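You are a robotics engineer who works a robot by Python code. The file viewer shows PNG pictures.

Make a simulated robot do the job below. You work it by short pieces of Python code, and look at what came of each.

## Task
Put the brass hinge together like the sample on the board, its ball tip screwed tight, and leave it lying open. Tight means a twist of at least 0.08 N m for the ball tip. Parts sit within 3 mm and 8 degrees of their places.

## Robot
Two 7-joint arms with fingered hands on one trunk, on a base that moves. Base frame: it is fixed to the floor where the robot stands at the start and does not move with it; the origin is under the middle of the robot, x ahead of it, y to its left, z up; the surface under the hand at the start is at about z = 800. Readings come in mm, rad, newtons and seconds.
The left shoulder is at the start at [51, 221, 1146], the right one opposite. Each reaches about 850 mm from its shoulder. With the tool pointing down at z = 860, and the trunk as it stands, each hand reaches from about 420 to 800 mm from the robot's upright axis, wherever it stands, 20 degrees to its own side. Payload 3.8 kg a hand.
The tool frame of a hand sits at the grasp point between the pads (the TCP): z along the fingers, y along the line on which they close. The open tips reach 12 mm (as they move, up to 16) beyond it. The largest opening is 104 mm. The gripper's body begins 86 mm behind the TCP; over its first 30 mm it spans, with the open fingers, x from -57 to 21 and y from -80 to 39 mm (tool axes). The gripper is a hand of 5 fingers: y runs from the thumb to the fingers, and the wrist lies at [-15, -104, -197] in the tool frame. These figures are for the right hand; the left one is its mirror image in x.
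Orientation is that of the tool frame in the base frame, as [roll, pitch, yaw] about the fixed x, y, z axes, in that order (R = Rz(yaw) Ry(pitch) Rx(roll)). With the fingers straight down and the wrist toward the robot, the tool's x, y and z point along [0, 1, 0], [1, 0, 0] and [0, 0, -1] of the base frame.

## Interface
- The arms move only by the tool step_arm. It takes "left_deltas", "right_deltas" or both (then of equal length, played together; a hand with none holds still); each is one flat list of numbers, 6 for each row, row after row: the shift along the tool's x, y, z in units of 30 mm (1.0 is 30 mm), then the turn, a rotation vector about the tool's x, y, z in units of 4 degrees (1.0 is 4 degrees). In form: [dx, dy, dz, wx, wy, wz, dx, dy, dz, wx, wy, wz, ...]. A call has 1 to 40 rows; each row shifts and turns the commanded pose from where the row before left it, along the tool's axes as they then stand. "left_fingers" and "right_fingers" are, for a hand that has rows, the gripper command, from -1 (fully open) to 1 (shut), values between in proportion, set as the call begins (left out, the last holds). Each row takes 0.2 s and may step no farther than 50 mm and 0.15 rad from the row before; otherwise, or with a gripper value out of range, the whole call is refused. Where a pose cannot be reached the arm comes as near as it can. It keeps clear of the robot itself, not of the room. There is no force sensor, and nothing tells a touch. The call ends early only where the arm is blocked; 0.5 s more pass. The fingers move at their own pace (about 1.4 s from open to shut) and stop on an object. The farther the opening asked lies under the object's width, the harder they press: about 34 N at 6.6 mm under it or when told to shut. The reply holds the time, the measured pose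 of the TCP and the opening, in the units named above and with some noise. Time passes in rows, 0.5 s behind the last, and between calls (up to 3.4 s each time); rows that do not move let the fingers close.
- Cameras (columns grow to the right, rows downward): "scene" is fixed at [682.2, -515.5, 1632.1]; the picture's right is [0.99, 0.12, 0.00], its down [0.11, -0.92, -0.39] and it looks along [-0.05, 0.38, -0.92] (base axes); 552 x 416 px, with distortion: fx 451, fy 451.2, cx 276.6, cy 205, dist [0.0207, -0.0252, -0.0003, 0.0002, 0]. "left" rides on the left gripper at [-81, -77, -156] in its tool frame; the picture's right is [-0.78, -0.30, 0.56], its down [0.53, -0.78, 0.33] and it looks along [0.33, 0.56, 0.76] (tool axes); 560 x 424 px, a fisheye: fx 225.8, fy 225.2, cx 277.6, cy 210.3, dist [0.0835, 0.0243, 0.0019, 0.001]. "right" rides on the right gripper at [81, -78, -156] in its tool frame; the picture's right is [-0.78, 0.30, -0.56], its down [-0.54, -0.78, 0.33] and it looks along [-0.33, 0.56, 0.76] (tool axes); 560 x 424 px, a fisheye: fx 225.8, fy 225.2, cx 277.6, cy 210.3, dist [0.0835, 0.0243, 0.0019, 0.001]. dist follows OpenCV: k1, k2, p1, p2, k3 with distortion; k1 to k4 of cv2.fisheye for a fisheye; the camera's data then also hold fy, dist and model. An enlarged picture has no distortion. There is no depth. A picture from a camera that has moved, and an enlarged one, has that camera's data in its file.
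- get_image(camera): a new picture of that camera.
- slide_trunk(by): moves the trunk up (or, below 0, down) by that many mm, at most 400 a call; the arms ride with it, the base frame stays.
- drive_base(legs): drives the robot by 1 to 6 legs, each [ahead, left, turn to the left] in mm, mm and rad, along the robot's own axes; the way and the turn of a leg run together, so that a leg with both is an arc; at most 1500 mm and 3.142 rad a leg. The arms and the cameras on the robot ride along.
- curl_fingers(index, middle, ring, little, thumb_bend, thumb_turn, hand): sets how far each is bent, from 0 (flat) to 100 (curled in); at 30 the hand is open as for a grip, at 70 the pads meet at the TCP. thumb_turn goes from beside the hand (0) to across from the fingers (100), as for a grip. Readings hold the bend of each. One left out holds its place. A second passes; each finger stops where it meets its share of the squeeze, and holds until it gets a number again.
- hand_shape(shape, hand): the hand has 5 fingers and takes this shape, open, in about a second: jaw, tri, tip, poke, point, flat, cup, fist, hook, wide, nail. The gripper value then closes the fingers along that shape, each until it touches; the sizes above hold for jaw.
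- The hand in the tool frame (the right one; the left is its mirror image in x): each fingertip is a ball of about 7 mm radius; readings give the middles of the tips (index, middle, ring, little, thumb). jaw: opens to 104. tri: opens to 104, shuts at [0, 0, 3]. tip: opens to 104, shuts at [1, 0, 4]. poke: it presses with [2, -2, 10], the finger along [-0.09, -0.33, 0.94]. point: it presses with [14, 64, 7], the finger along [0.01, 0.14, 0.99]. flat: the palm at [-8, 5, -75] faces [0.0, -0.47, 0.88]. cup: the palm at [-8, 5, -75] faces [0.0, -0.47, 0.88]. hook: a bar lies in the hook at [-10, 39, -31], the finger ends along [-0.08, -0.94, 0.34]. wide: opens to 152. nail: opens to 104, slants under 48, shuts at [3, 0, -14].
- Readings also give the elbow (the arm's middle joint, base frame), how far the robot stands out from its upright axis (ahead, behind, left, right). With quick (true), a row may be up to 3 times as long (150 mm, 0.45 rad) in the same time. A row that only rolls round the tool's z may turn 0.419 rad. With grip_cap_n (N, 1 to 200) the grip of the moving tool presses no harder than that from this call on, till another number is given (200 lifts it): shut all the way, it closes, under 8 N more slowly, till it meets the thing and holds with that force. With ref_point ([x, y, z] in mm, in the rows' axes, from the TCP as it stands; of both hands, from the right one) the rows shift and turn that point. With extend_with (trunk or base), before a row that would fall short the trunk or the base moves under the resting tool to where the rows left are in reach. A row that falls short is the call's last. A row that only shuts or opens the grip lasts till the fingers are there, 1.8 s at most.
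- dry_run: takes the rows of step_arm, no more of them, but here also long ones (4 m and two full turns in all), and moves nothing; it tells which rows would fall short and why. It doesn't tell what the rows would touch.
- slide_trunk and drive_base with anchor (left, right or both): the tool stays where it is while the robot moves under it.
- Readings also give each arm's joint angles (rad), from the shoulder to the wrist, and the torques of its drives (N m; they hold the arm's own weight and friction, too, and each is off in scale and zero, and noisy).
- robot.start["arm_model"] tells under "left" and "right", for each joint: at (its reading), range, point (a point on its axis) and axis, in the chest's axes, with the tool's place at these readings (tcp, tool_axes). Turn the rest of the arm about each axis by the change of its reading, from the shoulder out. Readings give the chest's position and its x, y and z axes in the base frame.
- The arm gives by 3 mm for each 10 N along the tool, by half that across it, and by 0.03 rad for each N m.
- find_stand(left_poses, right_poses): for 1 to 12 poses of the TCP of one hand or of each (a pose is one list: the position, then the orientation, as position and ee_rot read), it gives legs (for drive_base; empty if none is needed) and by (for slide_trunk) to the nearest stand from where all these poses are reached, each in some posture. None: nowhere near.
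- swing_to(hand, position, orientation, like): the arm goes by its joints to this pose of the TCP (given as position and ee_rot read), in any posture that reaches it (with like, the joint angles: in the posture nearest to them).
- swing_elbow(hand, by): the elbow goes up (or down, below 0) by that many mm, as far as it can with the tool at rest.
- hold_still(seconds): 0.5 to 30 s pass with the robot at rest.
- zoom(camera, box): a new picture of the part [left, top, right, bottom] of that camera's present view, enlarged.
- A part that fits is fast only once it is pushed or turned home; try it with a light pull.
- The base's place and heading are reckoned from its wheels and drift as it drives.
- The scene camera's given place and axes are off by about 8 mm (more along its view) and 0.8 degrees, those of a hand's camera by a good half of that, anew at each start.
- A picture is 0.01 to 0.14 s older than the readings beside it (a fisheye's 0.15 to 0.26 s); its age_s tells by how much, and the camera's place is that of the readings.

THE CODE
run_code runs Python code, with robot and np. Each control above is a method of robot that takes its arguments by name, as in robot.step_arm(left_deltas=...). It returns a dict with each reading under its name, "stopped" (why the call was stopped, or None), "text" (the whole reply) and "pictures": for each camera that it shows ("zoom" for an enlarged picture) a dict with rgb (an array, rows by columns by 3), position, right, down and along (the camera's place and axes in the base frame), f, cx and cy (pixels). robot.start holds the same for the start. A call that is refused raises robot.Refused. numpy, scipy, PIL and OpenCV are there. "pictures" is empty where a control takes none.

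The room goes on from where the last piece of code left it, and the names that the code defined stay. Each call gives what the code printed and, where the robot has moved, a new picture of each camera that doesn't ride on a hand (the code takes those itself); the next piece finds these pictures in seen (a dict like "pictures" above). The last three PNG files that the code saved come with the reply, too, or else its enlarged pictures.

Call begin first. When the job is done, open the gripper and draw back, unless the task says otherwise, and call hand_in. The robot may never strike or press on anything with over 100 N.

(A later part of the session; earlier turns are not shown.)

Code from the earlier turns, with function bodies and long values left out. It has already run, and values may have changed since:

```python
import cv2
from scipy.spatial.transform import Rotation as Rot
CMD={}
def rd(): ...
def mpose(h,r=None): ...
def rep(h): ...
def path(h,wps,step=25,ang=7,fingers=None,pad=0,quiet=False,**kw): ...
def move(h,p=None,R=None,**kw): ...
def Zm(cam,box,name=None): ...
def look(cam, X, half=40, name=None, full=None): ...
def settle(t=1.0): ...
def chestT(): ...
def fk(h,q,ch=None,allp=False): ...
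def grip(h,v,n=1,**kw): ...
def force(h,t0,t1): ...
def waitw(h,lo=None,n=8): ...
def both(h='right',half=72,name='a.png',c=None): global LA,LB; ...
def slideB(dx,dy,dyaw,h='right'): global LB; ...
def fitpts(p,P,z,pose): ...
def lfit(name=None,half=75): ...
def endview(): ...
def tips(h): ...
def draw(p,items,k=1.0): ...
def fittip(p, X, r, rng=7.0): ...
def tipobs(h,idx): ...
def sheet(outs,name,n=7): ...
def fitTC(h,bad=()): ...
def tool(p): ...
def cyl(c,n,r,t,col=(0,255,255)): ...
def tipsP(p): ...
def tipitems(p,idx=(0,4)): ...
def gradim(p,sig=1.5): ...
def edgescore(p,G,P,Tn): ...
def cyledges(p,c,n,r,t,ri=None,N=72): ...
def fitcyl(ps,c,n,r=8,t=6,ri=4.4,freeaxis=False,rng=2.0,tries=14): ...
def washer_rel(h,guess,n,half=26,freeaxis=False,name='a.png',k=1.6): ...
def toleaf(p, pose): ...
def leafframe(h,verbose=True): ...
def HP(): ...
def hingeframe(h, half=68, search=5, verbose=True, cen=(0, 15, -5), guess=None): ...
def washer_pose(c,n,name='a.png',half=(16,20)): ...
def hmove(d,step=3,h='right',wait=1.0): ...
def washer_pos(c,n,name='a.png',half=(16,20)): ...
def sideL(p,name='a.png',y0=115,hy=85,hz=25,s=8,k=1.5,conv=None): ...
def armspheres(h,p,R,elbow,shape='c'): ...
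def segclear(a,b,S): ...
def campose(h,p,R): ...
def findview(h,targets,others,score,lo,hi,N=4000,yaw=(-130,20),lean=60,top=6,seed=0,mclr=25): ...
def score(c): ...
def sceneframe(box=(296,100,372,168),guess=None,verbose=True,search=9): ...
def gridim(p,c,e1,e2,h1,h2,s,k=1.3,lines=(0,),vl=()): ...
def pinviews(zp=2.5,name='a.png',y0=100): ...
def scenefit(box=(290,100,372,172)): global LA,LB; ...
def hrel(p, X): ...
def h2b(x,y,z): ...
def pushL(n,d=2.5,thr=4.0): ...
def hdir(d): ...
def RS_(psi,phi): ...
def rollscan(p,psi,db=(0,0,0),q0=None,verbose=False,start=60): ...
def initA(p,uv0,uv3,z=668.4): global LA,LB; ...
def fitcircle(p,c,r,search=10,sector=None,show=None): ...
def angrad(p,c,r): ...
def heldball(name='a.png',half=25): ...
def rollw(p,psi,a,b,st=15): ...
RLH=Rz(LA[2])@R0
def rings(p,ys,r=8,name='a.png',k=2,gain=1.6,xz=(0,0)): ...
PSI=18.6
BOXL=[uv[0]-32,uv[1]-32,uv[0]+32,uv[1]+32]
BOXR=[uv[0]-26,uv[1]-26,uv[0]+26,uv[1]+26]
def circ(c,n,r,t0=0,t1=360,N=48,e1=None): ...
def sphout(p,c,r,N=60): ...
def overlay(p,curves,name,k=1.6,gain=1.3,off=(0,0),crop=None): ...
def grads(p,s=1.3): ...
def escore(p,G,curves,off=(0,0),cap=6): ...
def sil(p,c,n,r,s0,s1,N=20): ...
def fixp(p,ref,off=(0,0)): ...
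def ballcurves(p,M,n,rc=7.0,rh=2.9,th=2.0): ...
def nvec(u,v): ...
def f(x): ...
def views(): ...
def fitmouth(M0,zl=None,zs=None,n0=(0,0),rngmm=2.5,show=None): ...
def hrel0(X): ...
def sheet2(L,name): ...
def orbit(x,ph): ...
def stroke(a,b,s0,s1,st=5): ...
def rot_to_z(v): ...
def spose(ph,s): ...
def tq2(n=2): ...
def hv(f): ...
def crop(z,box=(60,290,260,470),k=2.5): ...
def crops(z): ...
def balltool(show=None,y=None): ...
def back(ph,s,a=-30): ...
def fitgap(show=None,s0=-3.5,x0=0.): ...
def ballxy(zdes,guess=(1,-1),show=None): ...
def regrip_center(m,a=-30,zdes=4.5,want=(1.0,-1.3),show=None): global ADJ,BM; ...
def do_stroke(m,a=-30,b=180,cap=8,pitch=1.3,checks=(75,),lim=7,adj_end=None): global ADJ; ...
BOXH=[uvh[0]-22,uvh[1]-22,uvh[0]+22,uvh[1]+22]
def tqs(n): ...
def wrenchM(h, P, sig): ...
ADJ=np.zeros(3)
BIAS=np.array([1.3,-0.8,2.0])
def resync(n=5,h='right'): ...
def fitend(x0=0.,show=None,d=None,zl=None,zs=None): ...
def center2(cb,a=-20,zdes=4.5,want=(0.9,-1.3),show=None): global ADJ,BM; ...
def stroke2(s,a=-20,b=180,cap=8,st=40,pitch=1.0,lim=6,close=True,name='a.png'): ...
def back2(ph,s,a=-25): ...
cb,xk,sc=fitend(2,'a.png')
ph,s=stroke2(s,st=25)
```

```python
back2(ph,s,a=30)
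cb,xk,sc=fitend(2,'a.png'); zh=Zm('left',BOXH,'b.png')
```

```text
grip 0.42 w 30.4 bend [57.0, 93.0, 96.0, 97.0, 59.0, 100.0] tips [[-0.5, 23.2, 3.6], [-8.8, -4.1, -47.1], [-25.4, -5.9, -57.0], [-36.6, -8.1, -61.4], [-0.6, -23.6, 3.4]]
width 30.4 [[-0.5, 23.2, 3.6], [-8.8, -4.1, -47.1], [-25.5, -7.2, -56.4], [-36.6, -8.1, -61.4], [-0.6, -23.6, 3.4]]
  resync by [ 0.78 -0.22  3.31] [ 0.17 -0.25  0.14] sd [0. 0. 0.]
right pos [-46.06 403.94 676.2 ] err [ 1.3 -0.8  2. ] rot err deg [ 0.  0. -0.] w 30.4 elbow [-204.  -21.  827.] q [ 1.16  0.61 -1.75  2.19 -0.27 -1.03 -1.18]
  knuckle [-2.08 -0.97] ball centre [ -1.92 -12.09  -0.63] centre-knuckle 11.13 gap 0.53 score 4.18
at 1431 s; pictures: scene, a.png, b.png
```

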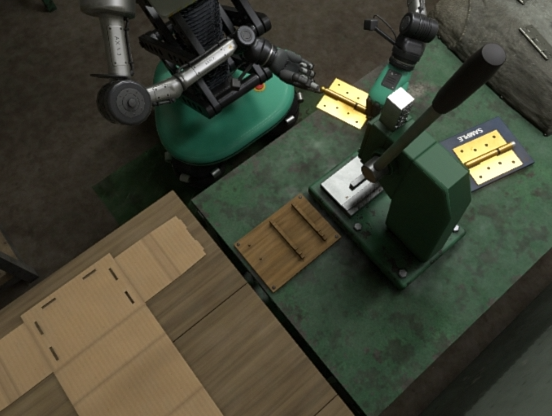

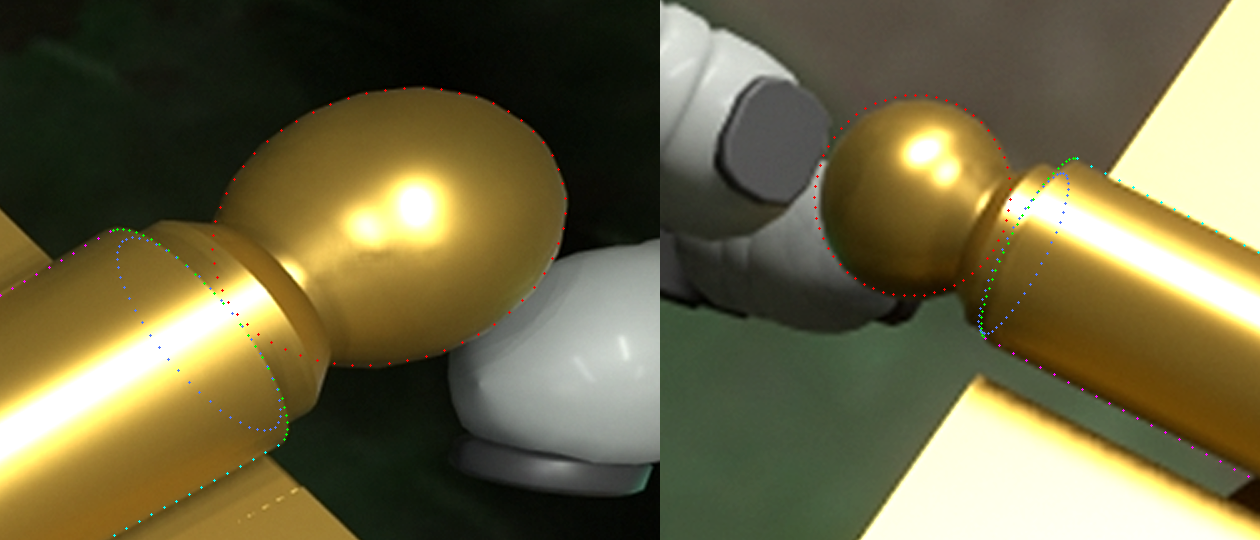

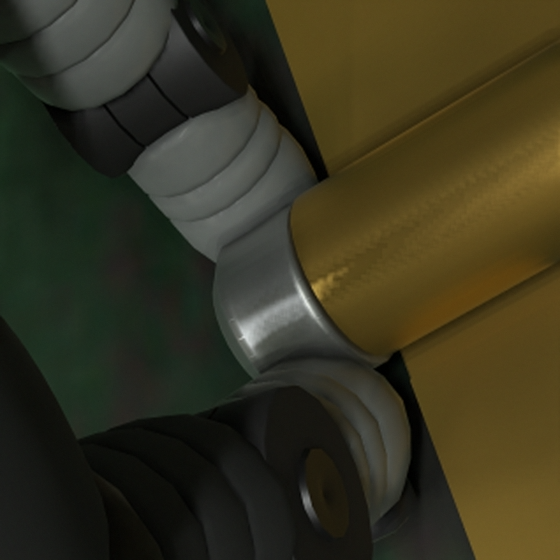

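```python
grip('left',1.0,grip_cap_n=22); waitw('left')
cb,xk,sc=fitend(-2,None); zh=Zm('left',BOXH,'b.png')
path('right',stroke(30,60,cb[1]+11.2-12,cb[1]+11.2-12,5),ang=6,quiet=True)
s=center2(cb,a=65,want=(0.5,-1.3),show='a.png')
PHS=[70,75,80,85,90,95,100,105]
def sample(n=4):
    A,Bq=tqs(n); r=rd(); return dict(tR=A.mean(0),tL=Bq.mean(0),q=np.array(r['right_joint angles']),tips=np.array(r['right_fingertips'])[[0,4]],ltips=np.array(r['left_fingertips'])[[0,4]])
BASE={65:sample(6)}
for q in PHS:
    path('right',[spose(q,s)],ang=2.5,quiet=True); BASE[q]=sample(6); print(q,BASE[q]['tR'],BASE[q]['q'])
path('right',stroke(105,58,s,s,4)+stroke(58,65,s,s,2.5),ang=5,quiet=True)
b=sample(6); print(65,BASE[65]['tR'],BASE[65]['q']); print(65,b['tR'],b['q']); print(ballxy(4.5))
```

```text
grip 1.0 w 9.4 bend [67.0, 100.0, 100.0, 100.0, 66.0, 100.0] tips [[-0.6, 10.5, 3.8], [8.1, -2.6, -57.9], [25.0, -4.5, -66.7], [37.3, -6.4, -70.3], [-0.8, -13.1, 2.5]]
width 9.2 [[-2.6, 10.3, 3.6], [8.1, -2.6, -57.9], [25.0, -4.5, -66.7], [37.3, -6.4, -70.3], [-0.8, -13.1, 2.5]]
  knuckle [-2.14 -0.7 ] ball centre [ -2.02 -12.11  -0.7 ] centre-knuckle 11.41 gap 0.81 score 4.69
  ball in tool [-0.68 -0.7   8.02] 2.7
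  ball in tool [-0.14 -0.47  8.03] 2.74
  ball in tool [ 0.89 -1.21  8.05] 2.71
  ADJ [-3.7  0.   0.8] ball x -2.02
70 [ 6.54  0.45  4.88  5.5  -0.35  0.13 -0.02] [ 0.81  0.72 -1.44  2.08 -0.78 -0.43 -0.43]
75 [ 6.2   0.72  4.73  5.67 -0.25  0.05 -0.01] [ 0.72  0.72 -1.36  2.06 -0.91 -0.36 -0.29]
80 [ 5.47  0.69  4.17  5.87 -0.18 -0.05 -0.01] [ 0.6   0.69 -1.24  2.04 -1.08 -0.27 -0.14]
85 [ 4.97  0.42  3.55  6.2  -0.02 -0.24  0.01] [ 0.45  0.64 -1.09  2.01 -1.35 -0.15  0.12]
90 [ 2.9  -0.86  1.06  6.75  0.37  0.01 -0.01] [ 0.09  0.39 -0.69  1.99 -1.38  0.2  -0.06]
95 [ 2.54 -1.38  0.31  6.8   0.51  0.23  0.01] [ 0.02  0.29 -0.6   1.96 -1.25  0.32 -0.19]
100 [ 2.16 -1.75 -0.03  6.71  0.56  0.39  0.01] [-0.01  0.24 -0.56  1.92 -1.14  0.39 -0.28]
105 [ 2.39 -1.7   0.05  6.67  0.52  0.59  0.01] [ 0.01  0.26 -0.58  1.89 -0.91  0.41 -0.41]
65 [ 6.85  0.57  5.28  5.24 -0.42  0.17  0.  ] [ 0.89  0.72 -1.52  2.1  -0.67 -0.51 -0.56]
65 [ 6.72  0.51  5.09  5.47 -0.41  0.22 -0.02] [ 0.85  0.72 -1.48  2.1  -0.65 -0.5  -0.61]
(array([ 1.28, -1.27,  8.03]), np.float64(2.6634741959978725))
at 1478 s; pictures: scene, b.png, a.png
```

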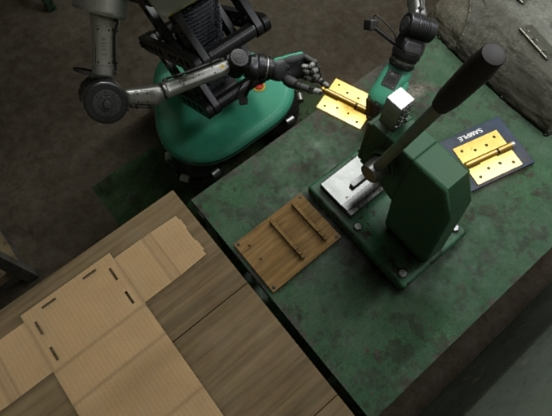

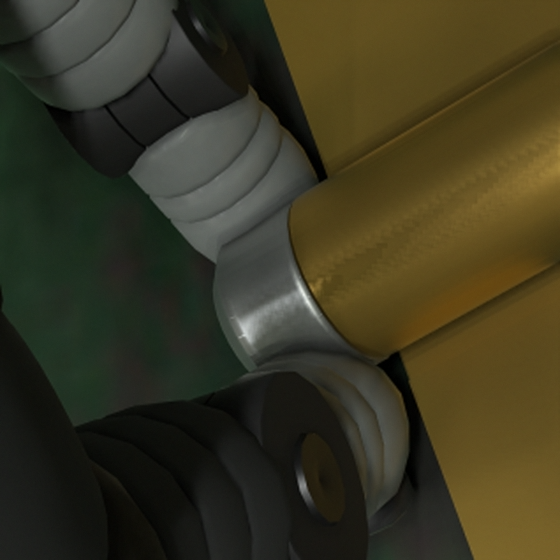

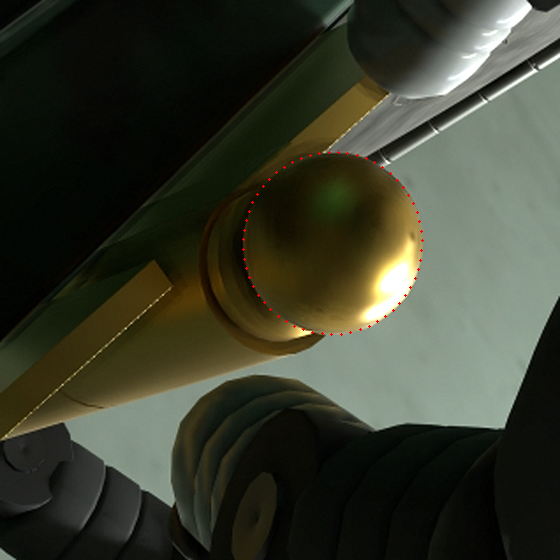

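```python
path('right',[spose(65,s-10)],step=4,quiet=True)
r=robot.swing_elbow(hand='right',by=130); print(r['stopped']); settle(1.0); rep('right')
s=center2(cb,a=40,want=(0.5,-1.3),show='a.png')
PHS=[45,50,55,60,65,70,75,80,85,90]
BASE={40:sample(5)}; print(40,BASE[40]['tR'],BASE[40]['q'])
for q in PHS:
    path('right',[spose(q,s)],ang=2.5,quiet=True); BASE[q]=sample(5); print(q,BASE[q]['tR'],BASE[q]['q'])
path('right',stroke(90,34,s,s,4)+stroke(34,40,s,s,2.5),ang=5,quiet=True)
b=sample(5); print(40,b['tR'],b['q']); print(ballxy(4.5))
```

```text
None
right pos [-47.54 411.82 676.8 ] err [ 1.7  -0.37  2.31] rot err deg [-0.31  0.13 -0.53] w 30.3 elbow [-131.    6.  926.] q [ 1.68  0.48 -2.33  2.12 -0.77 -0.97  0.14]
  ball in tool [-0.69 -0.76  7.97] 3.63
  ball in tool [-0.06 -1.7   7.99] 3.68
  ADJ [-3.   0.   0.3] ball x -2.02
40 [ 9.99 -0.24  6.27  2.43 -0.76 -0.3  -0.01] [ 1.7   0.41 -2.25  2.15 -0.32 -1.04 -0.46]
45 [10.01 -0.16  6.36  2.58 -0.74 -0.31 -0.02] [ 1.68  0.45 -2.23  2.15 -0.39 -1.   -0.39]
50 [ 9.85 -0.05  6.4   2.87 -0.75 -0.3  -0.02] [ 1.64  0.48 -2.21  2.14 -0.49 -0.95 -0.3 ]
55 [ 9.53  0.02  6.36  3.05 -0.72 -0.32 -0.01] [ 1.6   0.52 -2.19  2.13 -0.58 -0.9  -0.21]
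60 [ 9.6  -0.03  6.33  3.25 -0.69 -0.37 -0.01] [ 1.55  0.56 -2.17  2.12 -0.68 -0.86 -0.12]
65 [ 9.45  0.04  6.19  3.33 -0.65 -0.38  0.  ] [ 1.51  0.58 -2.14  2.1  -0.78 -0.83 -0.01]
70 [ 9.1   0.26  6.23  3.65 -0.67 -0.45 -0.01] [ 1.46  0.61 -2.11  2.08 -0.89 -0.8   0.11]
75 [ 9.05  0.11  6.18  3.7  -0.64 -0.49 -0.01] [ 1.44  0.62 -2.1   2.06 -0.99 -0.79  0.24]
80 [ 8.99  0.13  6.11  3.73 -0.6  -0.57 -0.01] [ 1.4   0.63 -2.08  2.04 -1.11 -0.78  0.38]
85 [ 8.88  0.35  5.95  3.8  -0.57 -0.63  0.  ] [ 1.37  0.64 -2.06  2.01 -1.22 -0.79  0.52]
90 [ 8.77  0.23  5.89  4.02 -0.55 -0.68  0.  ] [ 1.34  0.64 -2.05  1.99 -1.31 -0.81  0.65]
40 [10.04 -0.15  6.5   2.57 -0.75 -0.28 -0.03] [ 1.68  0.42 -2.22  2.16 -0.31 -1.04 -0.5 ]
(array([ 1.01, -0.25,  8.04]), np.float64(3.6143873663604316))
at 1528 s; pictures: scene, a.png
```

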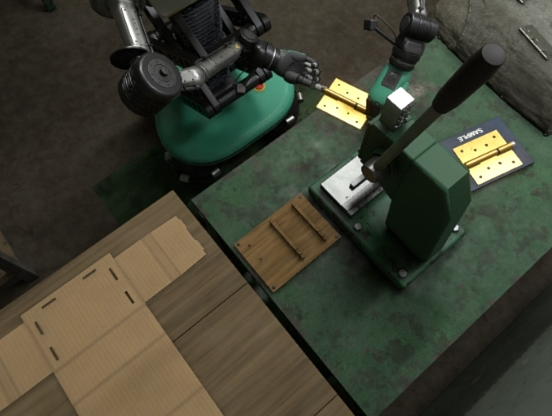

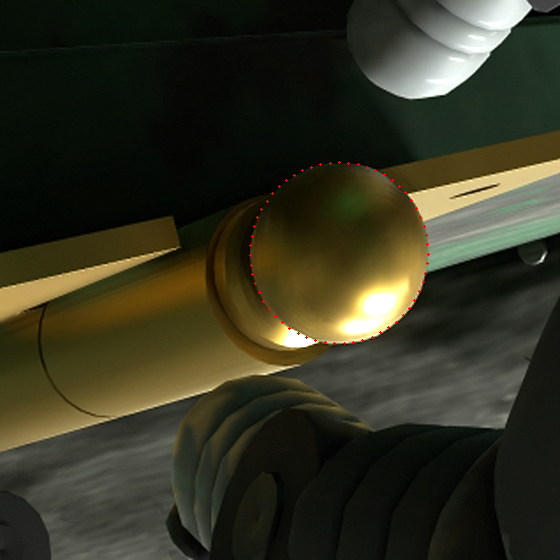

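```python
SIG=np.array([.25,.25,.25,.25,.03,.03,.012])
def twist(sm,base):
    q=sm['q']; ch=chestT(); p,R=fk('right',q,ch); J=np.zeros((6,7))
    for i in range(7):
        d=q.copy(); d[i]+=1e-5; p2,R2=fk('right',d,ch); J[:3,i]=(p2-p)/1e-5/1000; J[3:,i]=Rot.from_matrix(R2@R.T).as_rotvec()/1e-5
    dd=R@np.array([0.8,-1.3,4.5])/1000; J[:3]+=np.cross(J[3:].T,dd).T
    A=np.c_[J[:3].T,J[3:].T@R[:,2],J[3:].T@R[:,0],J[3:].T@R[:,1]]/SIG[:,None]
    y=(sm['tR']-base['tR'])/SIG
    A=np.vstack([A,np.array([[0,0,0,0,1/0.05,0],[0,0,0,0,0,1/0.03]])]); y=np.r_[y,0,0]
    x=np.linalg.lstsq(A,y,rcond=None)[0]
    return x[3],R.T@x[:3],np.sqrt(np.linalg.inv(A.T@A)[3,3])
def snap2(): return [np.clip(Zm('right',BOXR)['rgb'][90:420,140:470]*1.3,0,255).astype(np.uint8),cv2.resize(Zm('left',BOXL)['rgb'][140:470,50:380],(330,330)),cv2.resize(Zm('left',BOXH)['rgb'][130:460,130:460],(330,330))]
def tstep(q,n=5):
    sm=sample(n); T,Ft,sd=twist(sm,BASE[q])
    print(q,'twist %.3f +-%.3f'%(T,sd),'F by hand (tool)',np.round(Ft,1),'dt7 %.3f'%(sm['tR'][6]-BASE[q]['tR'][6]),'R',sm['tips'].ravel(),'L',sm['ltips'].ravel())
    return T,Ft,sm
grip('right',1.0,grip_cap_n=14); waitw('right')
T,Ft,sm=tstep(40); d0=sm['tips'][0,1]-sm['tips'][1,1]; L=[snap2()]
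for q in PHS:
    path('right',[spose(q,s)],ang=2.5,quiet=True); T,Ft,sm=tstep(q); L.append(snap2()); ph=q
    if T>0.14 or np.linalg.norm(Ft)>8 or sm['tips'][0,1]-sm['tips'][1,1]<d0-3.5: break
sheet2([L[0]]+L[1:][-4:],'a.png')
```

```text
grip 1.0 w 11.0 bend [67.0, 96.0, 99.0, 99.0, 65.0, 100.0] tips [[2.3, 10.2, 4.3], [-8.3, -4.7, -51.7], [-25.3, -7.0, -60.7], [-35.7, -7.4, -65.3], [0.3, -12.9, 3.8]]
width 10.9 [[3.9, 11.6, 3.8], [-9.6, -3.2, -58.7], [-24.2, -5.0, -64.1], [-36.3, -5.2, -69.0], [0.7, -13.3, 3.0]]
40 twist -0.064 +-0.023 F by hand (tool) [ 3.1  1.3 -0.6] dt7 0.098 R [  3.9  11.6   3.8   2.2 -14.3   3.2] L [ -0.3  10.2   4.2  -1.5 -13.3   3.6]
45 twist 0.051 +-0.023 F by hand (tool) [ 2.4  1.9 -0.4] dt7 0.162 R [  1.7  11.3   3.9   2.2 -14.3   3.2] L [ -0.3  10.2   4.2  -0.3 -13.2   2.4]
50 twist 0.062 +-0.023 F by hand (tool) [ 1.8  1.3 -0.6] dt7 0.142 R [  1.7  11.3   3.9   2.2 -14.3   3.2] L [ -0.3  10.2   4.2  -0.4 -12.7   3.1]
55 twist 0.051 +-0.023 F by hand (tool) [ 1.2  0.8 -0.5] dt7 0.106 R [  1.7  11.3   3.9   2.3 -13.9   3.2] L [ -0.3  10.2   4.2  -0.4 -12.7   3.1]
60 twist 0.061 +-0.024 F by hand (tool) [ 3.1  2.1 -0.8] dt7 0.202 R [  1.7  11.3   3.9   2.3 -13.9   3.2] L [ -0.3  10.2   4.2  -1.  -11.7   3.2]
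65 twist 0.090 +-0.024 F by hand (tool) [ 3.5  1.5 -1.5] dt7 0.240 R [  1.7  11.3   3.9   0.8 -14.    3.6] L [ -0.3  10.2   4.2  -1.  -11.7   3.2]
70 twist 0.072 +-0.024 F by hand (tool) [ 4.1  2.1 -0.1] dt7 0.246 R [  1.7  11.3   3.9   0.8 -14.    3.6] L [ -0.3  10.2   4.2  -1.  -11.7   3.2]
75 twist 0.088 +-0.024 F by hand (tool) [ 3.7  1.6 -0.8] dt7 0.244 R [  2.1  10.8   5.3   0.8 -14.    3.6] L [ -0.3  10.2   4.2   0.3 -12.2   3.4]
80 twist 0.103 +-0.023 F by hand (tool) [ 3.4  1.1 -0.6] dt7 0.236 R [  2.1  10.8   5.3   0.8 -14.    3.6] L [ -0.3  10.2   4.2   0.3 -12.2   3.4]
85 twist 0.060 +-0.023 F by hand (tool) [ 3.1  1.7 -1.3] dt7 0.204 R [  1.3  10.2   4.    0.8 -14.    3.6] L [ -0.3  10.2   4.2  -0.8 -11.8   3. ]
90 twist 0.089 +-0.023 F by hand (tool) [ 1.4  0.5 -0.5] dt7 0.136 R [  1.8  10.6   4.    0.8 -14.    3.6] L [ -0.3  10.2   4.2   0.5 -11.7   2.3]
at 1565 s; pictures: scene, a.png
```

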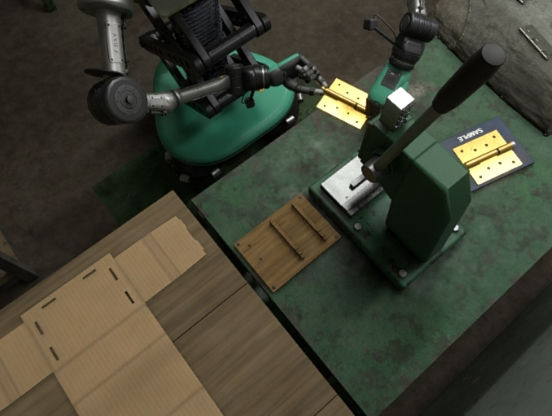

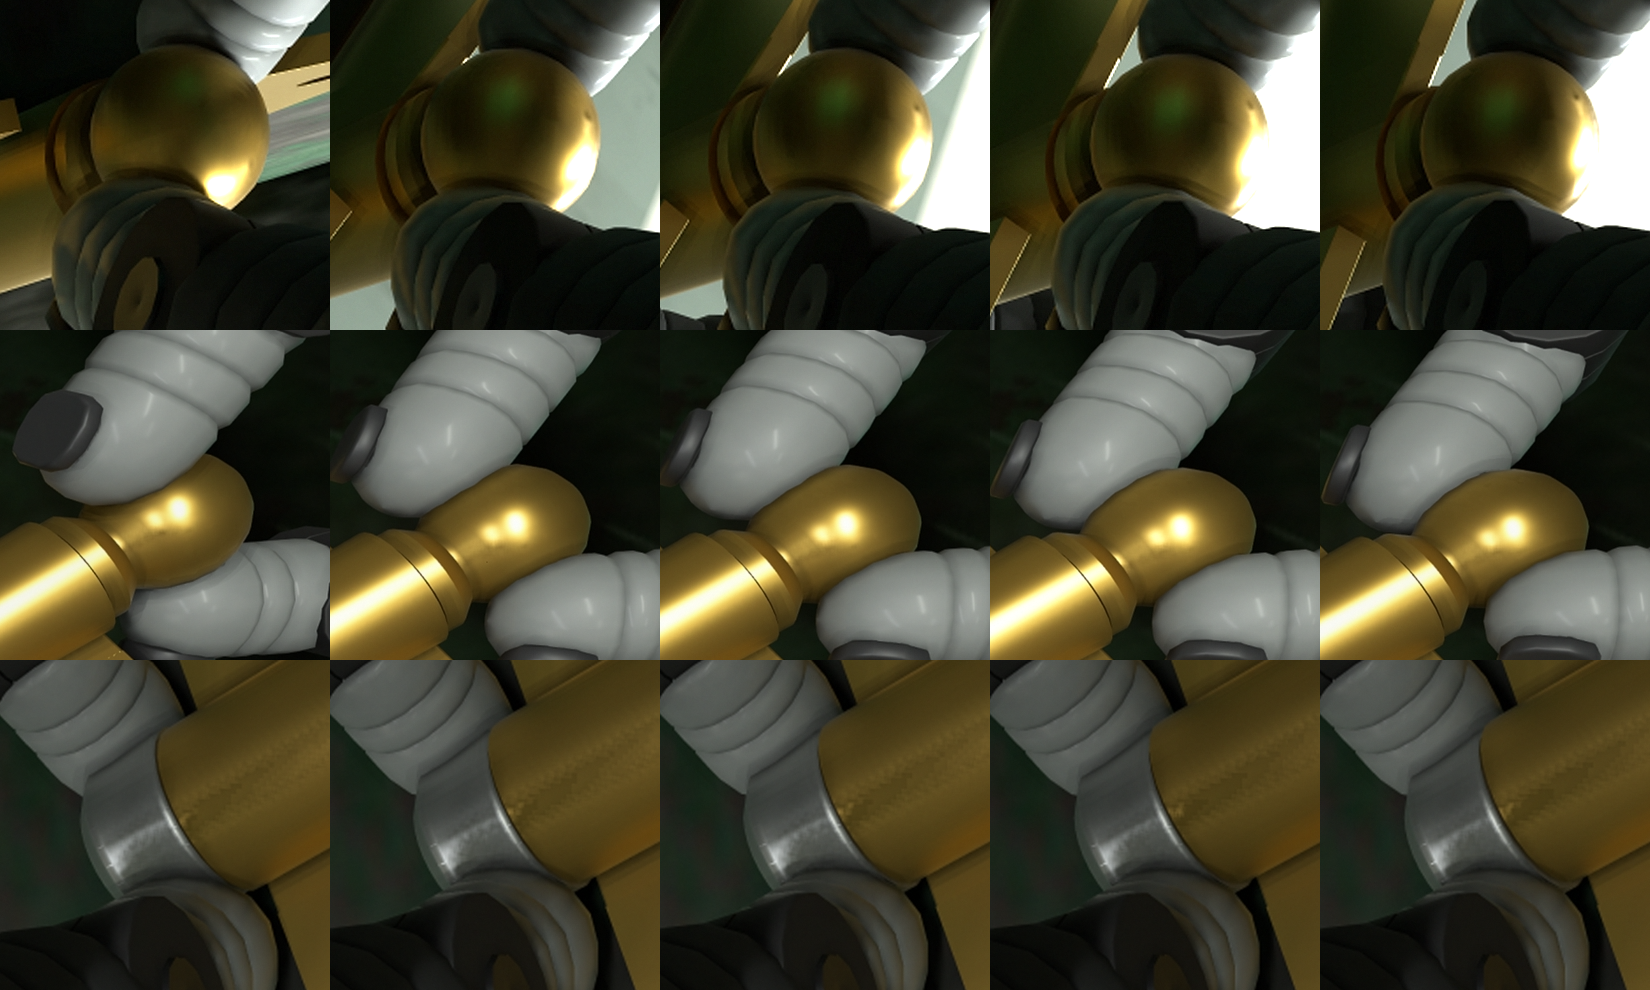

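```python
def enh(im,k=3):
    g=cv2.resize(im,None,fx=k,fy=k,interpolation=cv2.INTER_CUBIC).astype(np.float32)
    return np.clip(g+1.5*(g-cv2.GaussianBlur(g,(0,0),6)),0,255).astype(np.uint8)
rows=[[enh(L[i][1][170:290,55:175],2.6),enh(np.clip(L[i][2][120:240,70:190]*1.4,0,255).astype(np.uint8),2.6)] for i in range(len(L))]
sheet2(rows[:6],'a.png'); sheet2(rows[5:],'b.png')
```

```text
at 1565 s; pictures: a.png, b.png
```

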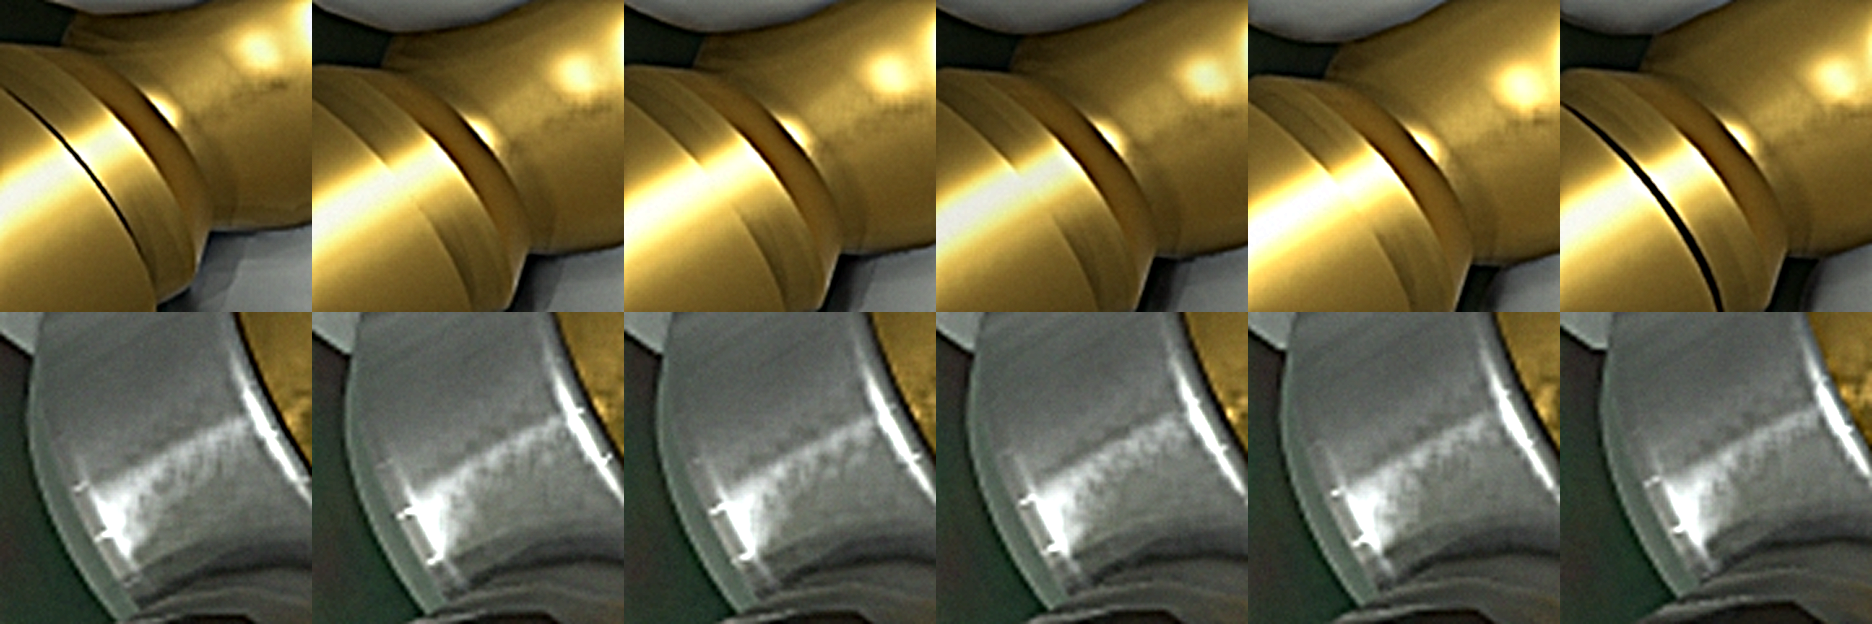

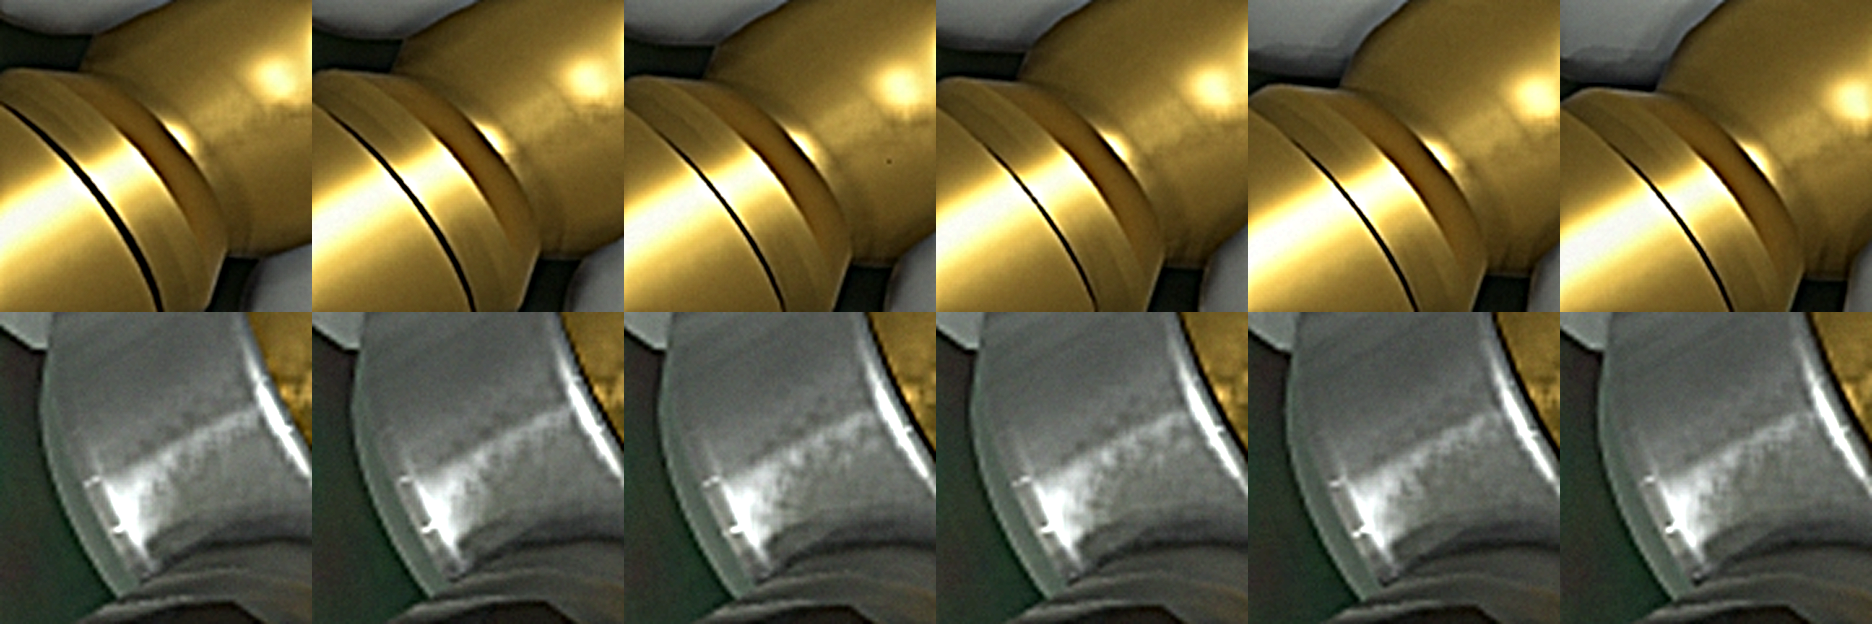

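```python
sA=sample(10); grip('right',0.42); waitw('right'); sB=sample(10)
print('release test',twist(sA,sB)); print('free vs baseline',twist(sB,BASE[90]))
La=snap2()
path('right',stroke(90,34,s,s,4)+stroke(34,40,s,s,2.5),ang=5,quiet=True)
b=sample(5); print(40,b['tR'],b['q'],twist(b,BASE[40])); print(ballxy(4.5,show='b.png'))
sheet2([L[-1],La],'a.png')
```

```text
grip 0.42 w 28.8 bend [58.0, 93.0, 96.0, 97.0, 59.0, 100.0] tips [[0.5, 22.2, 4.1], [-8.6, -4.0, -47.9], [-24.7, -7.0, -57.0], [-36.5, -8.1, -61.7], [0.1, -22.8, 3.6]]
width 28.8 [[0.5, 22.2, 4.1], [-8.5, -4.2, -47.2], [-24.5, -6.8, -56.6], [-35.6, -8.0, -60.7], [0.1, -22.8, 3.6]]
release test (np.float64(0.11380796984582577), array([ 1.36,  0.35, -0.6 ]), np.float64(0.02266158957305489))
free vs baseline (np.float64(-0.012621729316724463), array([-0.04, -0.25, -0.33]), np.float64(0.02264546909549328))
40 [ 9.85 -0.22  6.53  2.75 -0.77 -0.27 -0.04] [ 1.65  0.44 -2.19  2.15 -0.32 -1.03 -0.53] (np.float64(-0.030276594849170262), array([-0.21, -0.25, -0.59]), np.float64(0.022744686967357115))
(array([ 0.95, -0.38,  8.05]), np.float64(3.6639160720388064))
at 1585 s; pictures: scene, b.png, a.png
```

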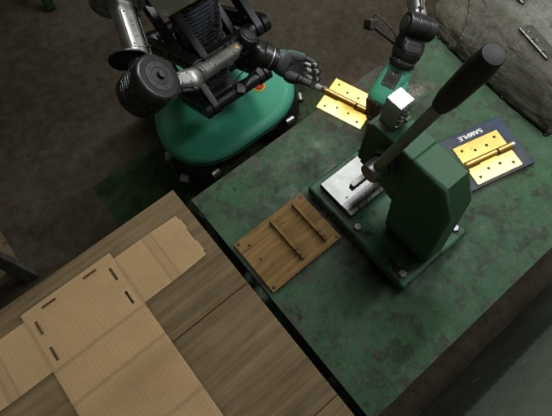

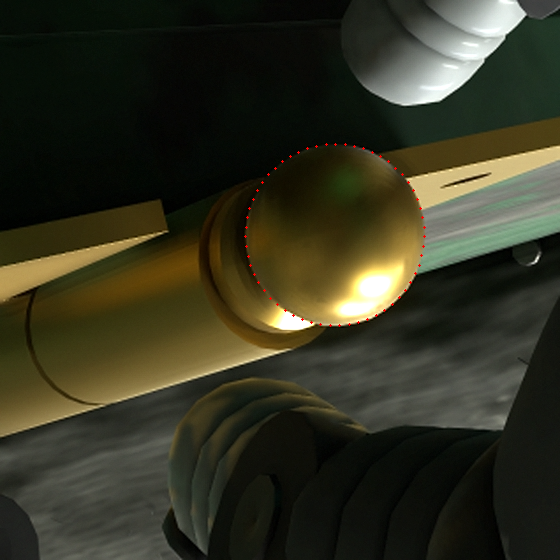

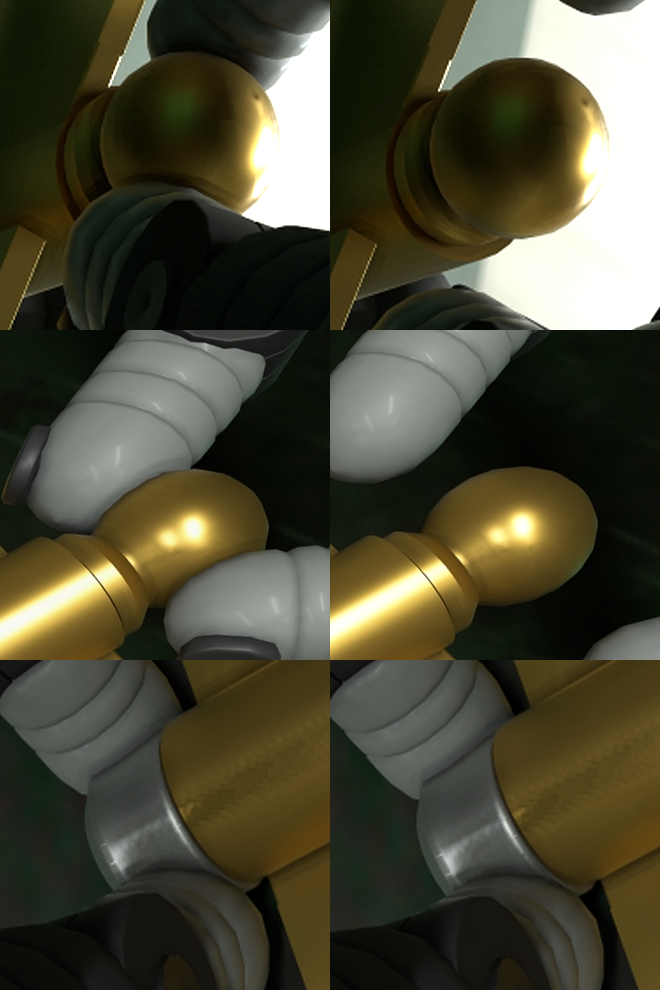

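```python
grip('left',1.0,grip_cap_n=30); waitw('left')
x,sc=ballxy(4.5); print(x,sc)
ADJ=ADJ+RS_(PSI,40)@np.array([np.clip(x[0]-0.2,-1.5,1.5),np.clip(x[1]+1.3,-1,1)*0.7,0])
path('right',[spose(40,s)],step=2,quiet=True); settle(0.6); print(ballxy(4.5))
grip('right',1.0,grip_cap_n=24); waitw('right')
T,Ft,sm=tstep(40); d0=sm['tips'][0,1]-sm['tips'][1,1]; L=[snap2()]; hi=0
for q in PHS:
    path('right',[spose(q,s)],ang=2.5,quiet=True); T,Ft,sm=tstep(q); L.append(snap2()); ph=q
    hi=hi+1 if T>0.145 else 0
    if hi>=2 or T>0.19 or np.linalg.norm(Ft)>9 or sm['tips'][0,1]-sm['tips'][1,1]<d0-3.5: break
sheet2([L[0]]+L[1:][-4:],'a.png')
rows=[[enh(L[i][1][150:290,55:195],1.6),enh(np.clip(L[i][2][120:240,70:190]*1.4,0,255).astype(np.uint8),1.85)] for i in range(len(L))]
sheet2(rows[-8:],'b.png')
```

```text
grip 1.0 w 8.1 bend [67.0, 100.0, 100.0, 100.0, 66.0, 100.0] tips [[-0.3, 10.2, 4.2], [7.9, -2.8, -59.9], [25.0, -4.5, -66.7], [37.3, -6.4, -70.3], [-1.0, -12.4, 3.7]]
width 7.7 [[-0.3, 10.2, 4.2], [7.9, -2.8, -59.9], [25.0, -4.5, -66.7], [37.3, -6.4, -70.3], [-1.0, -12.0, 3.6]]
[ 0.98 -0.44  8.05] 3.6502801847380626
(array([ 0.26, -1.43,  8.04]), np.float64(3.717270444109142))
grip 1.0 w 5.7 bend [66.0, 97.0, 99.0, 100.0, 66.0, 100.0] tips [[1.2, 9.9, 4.2], [-9.1, -3.8, -53.0], [-24.1, -6.3, -60.5], [-35.7, -7.5, -67.4], [0.7, -14.3, 3.2]]
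width 7.1 [[1.8, 10.4, 5.3], [-8.2, -1.7, -58.5], [-24.8, -4.6, -64.6], [-37.1, -6.0, -70.8], [0.1, -15.2, 3.1]]
40 twist -0.036 +-0.023 F by hand (tool) [ 1.2  1.2 -0.5] dt7 0.042 R [  1.8  10.4   5.3  -0.3 -15.1   4.5] L [ -0.3  10.2   4.2  -1.  -12.    3.6]
45 twist -0.002 +-0.023 F by hand (tool) [ 1.1  1.2 -1. ] dt7 0.066 R [  0.5  10.6   4.2   1.1 -14.3   4.3] L [ -0.3  10.2   4.2  -1.  -12.    3.6]
50 twist 0.014 +-0.023 F by hand (tool) [ 0.7  0.6 -0.9] dt7 0.056 R [  0.5  10.6   4.2   0.  -13.8   3.7] L [ -0.3  10.2   4.2  -1.  -12.    3.6]
55 twist 0.036 +-0.023 F by hand (tool) [ 0.7  0.8 -0.4] dt7 0.074 R [  0.5  10.6   4.2  -0.5 -13.5   2.8] L [ -0.3  10.2   4.2  -1.  -12.    3.6]
60 twist 0.088 +-0.024 F by hand (tool) [ 0.6  0.4 -1.3] dt7 0.112 R [  0.5  10.6   4.2   0.1 -12.9   3.6] L [ -0.3  10.2   4.2  -1.  -12.    3.6]
65 twist 0.112 +-0.024 F by hand (tool) [ 1.8  0.  -0.8] dt7 0.170 R [  0.5  10.6   4.2   0.8 -13.6   2.6] L [ -2.2  12.1   4.7  -1.2 -10.8   2. ]
70 twist 0.144 +-0.024 F by hand (tool) [ 0.8  0.5 -0.3] dt7 0.154 R [  0.5  10.6   4.2   0.4 -12.3   3.2] L [ -2.2  12.1   4.7  -1.2 -10.8   2. ]
75 twist 0.068 +-0.024 F by hand (tool) [ 0.8 -0.5 -1.4] dt7 0.094 R [  0.5  10.6   4.2   2.  -13.6   2.7] L [ -0.2  11.3   2.8  -1.2 -10.8   2. ]
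80 twist 0.019 +-0.024 F by hand (tool) [ 2.  -0.3 -2.4] dt7 0.112 R [  0.5  10.6   4.2   2.3 -13.8   2.6] L [-1.9  6.5  2.6 -0.7 -5.6  1.5]
85 twist -0.025 +-0.023 F by hand (tool) [-0.9 -0.  -2.1] dt7 -0.036 R [  0.5  10.6   4.2   0.3 -13.2   3. ] L [-1.9  6.5  2.6 -1.6 -6.4  1.1]
90 twist 0.014 +-0.023 F by hand (tool) [-1.  -0.3 -1.8] dt7 -0.016 R [  0.5   9.6   3.   -0.2 -13.5   3. ] L [-1.9  6.5  2.6 -1.2 -6.1  1. ]
at 1626 s; pictures: scene, a.png, b.png
```

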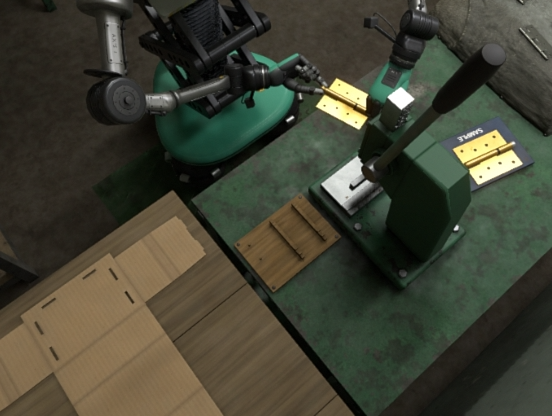

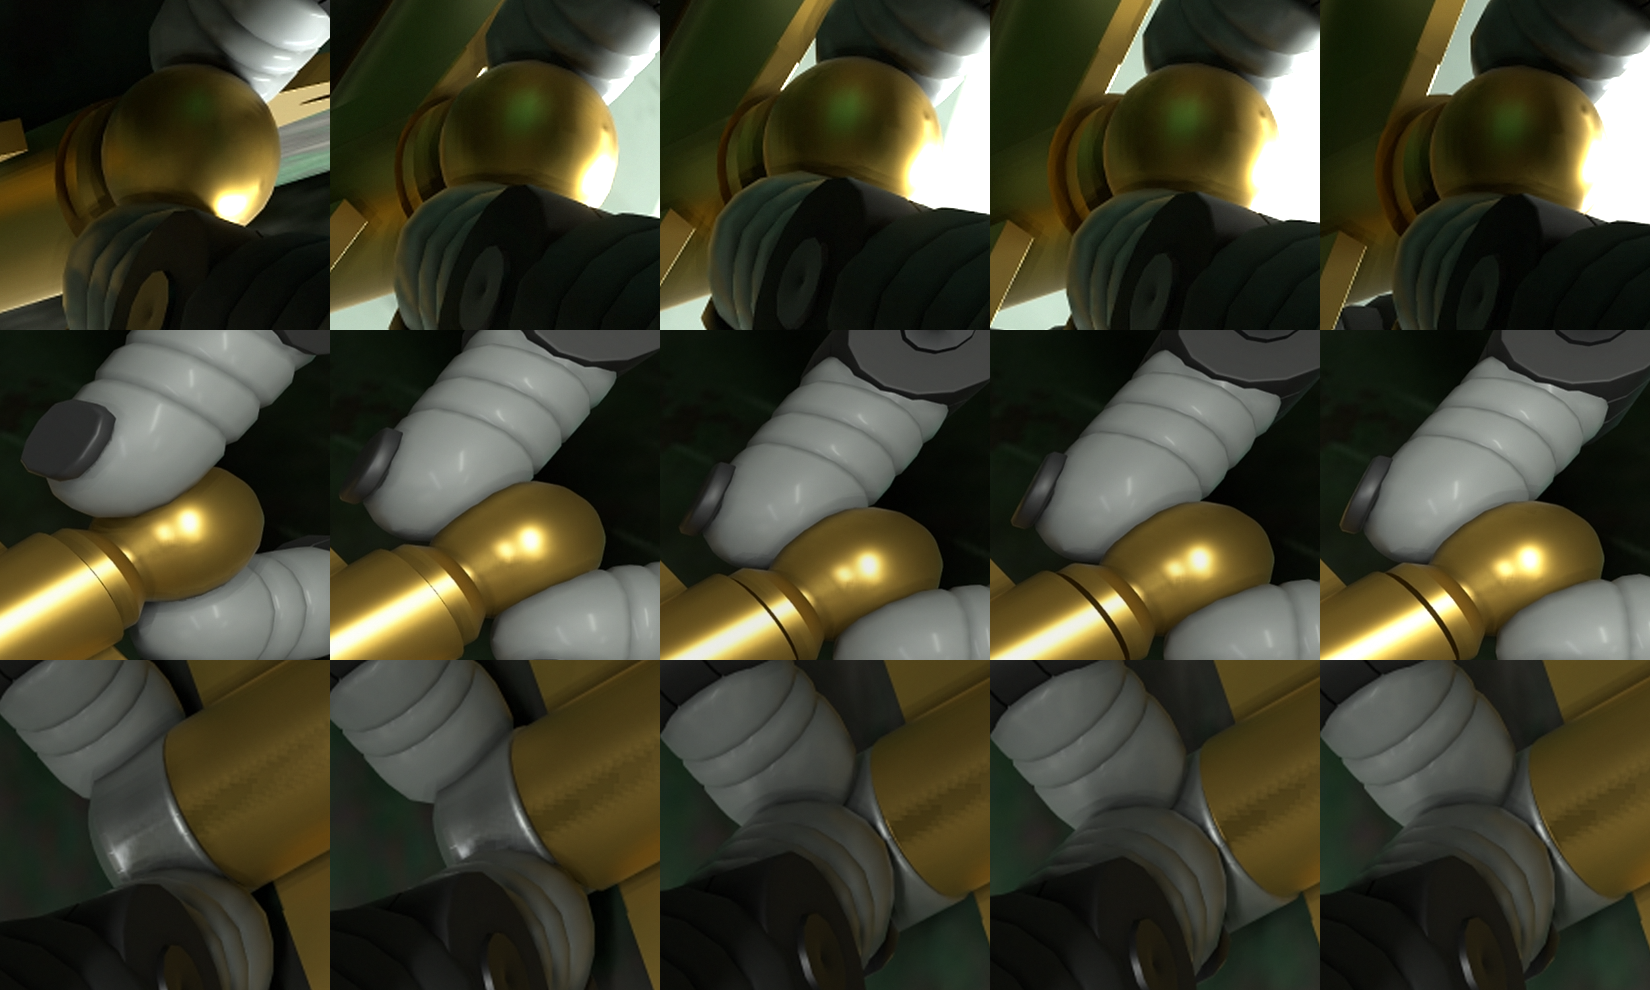

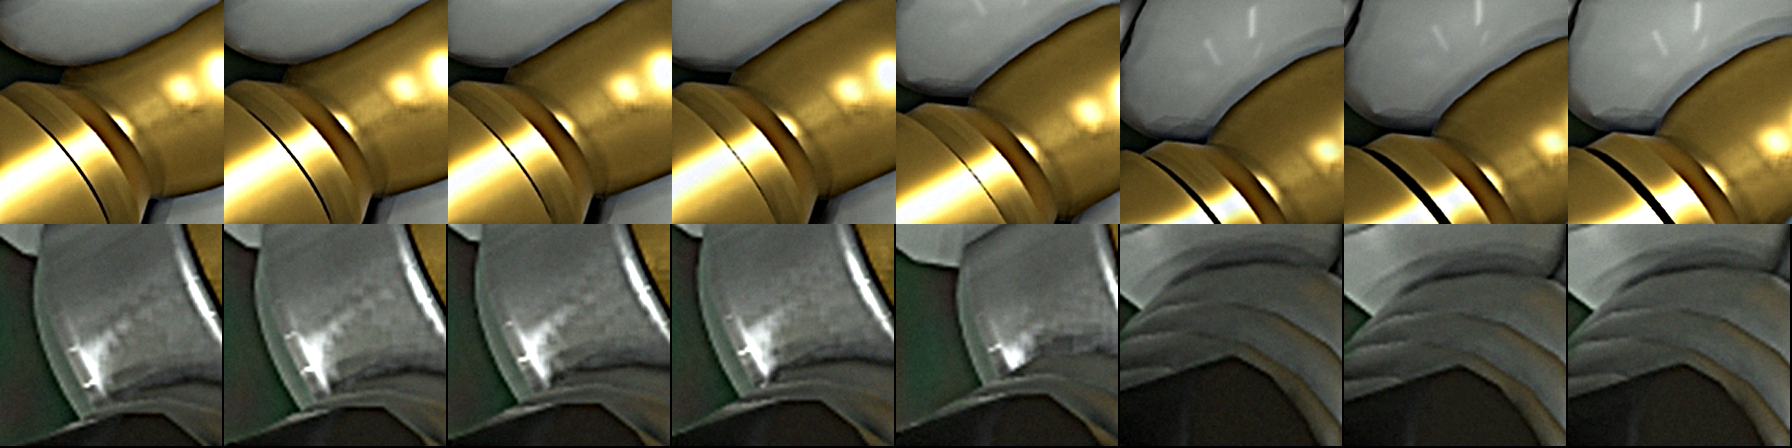

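```python
grip('right',0.42,grip_cap_n=12); waitw('right')
move('left',CMD['left'][0]+np.array([0,0,4.]),RLH,step=2,quiet=True)
grip('left',0.42,grip_cap_n=7); waitw('left')
move('left',CMD['left'][0]+np.array([0,0,22.]),RLH,step=6)
path('right',[spose(90,s-15),spose(90,s-45)],step=8); settle(0.8)
p=both('left',90,'a.png')
cb,xk,sc=fitend(-3,None) if False else (None,None,None)
pz=look('left',h2b(0,-70,0),25,'b.png'); ph_=look('left',h2b(0,66,0),25,'c.png')
```

```text
grip 0.42 w 33.0 bend [58.0, 93.0, 95.0, 96.0, 57.0, 100.0] tips [[0.3, 21.9, 4.6], [-7.7, -2.6, -47.9], [-24.2, -6.5, -55.2], [-36.3, -8.2, -61.8], [-0.7, -23.5, 3.2]]
width 33.0 [[0.3, 21.9, 4.6], [-7.7, -2.6, -47.9], [-24.2, -6.5, -55.2], [-36.3, -8.2, -61.8], [-0.7, -23.5, 3.2]]
grip 0.42 w 30.4 bend [57.0, 93.0, 95.0, 96.0, 58.0, 100.0] tips [[-0.6, 22.7, 4.1], [9.0, -3.6, -47.6], [24.2, -6.9, -55.4], [36.2, -7.8, -61.6], [0.1, -23.6, 2.7]]
width 30.3 [[-0.6, 22.7, 4.1], [9.0, -3.6, -47.6], [24.2, -6.9, -55.4], [36.2, -7.8, -61.6], [0.1, -23.6, 2.7]]
left pos [101.27 456.49 706.6 ] err [ 2.16  1.62 -0.5 ] rot err deg [-0.07 -0.26  0.01] w 30.3 elbow [-182.  754.  914.] q [ 1.45  0.81 -1.24  1.57  1.62 -1.01 -0.63]
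right pos [-81.22 400.09 677.3 ] err [ 0.89 -0.04  3.74] rot err deg [-0.62 -0.05 -0.25] w 33.0 elbow [-213.  -52.  845.] q [ 1.23  0.72 -2.03  2.08 -1.37 -0.82  0.56]
leaf [ 34.91 434.98 -73.22 667.35] n 4 res px 0.17
leaf [ 35.68 435.12 106.57 667.35] n 4 res px 0.24
rel [ 0.09  0.78 -0.21]
at 1636 s; pictures: scene, a.png, b.png, c.png
```

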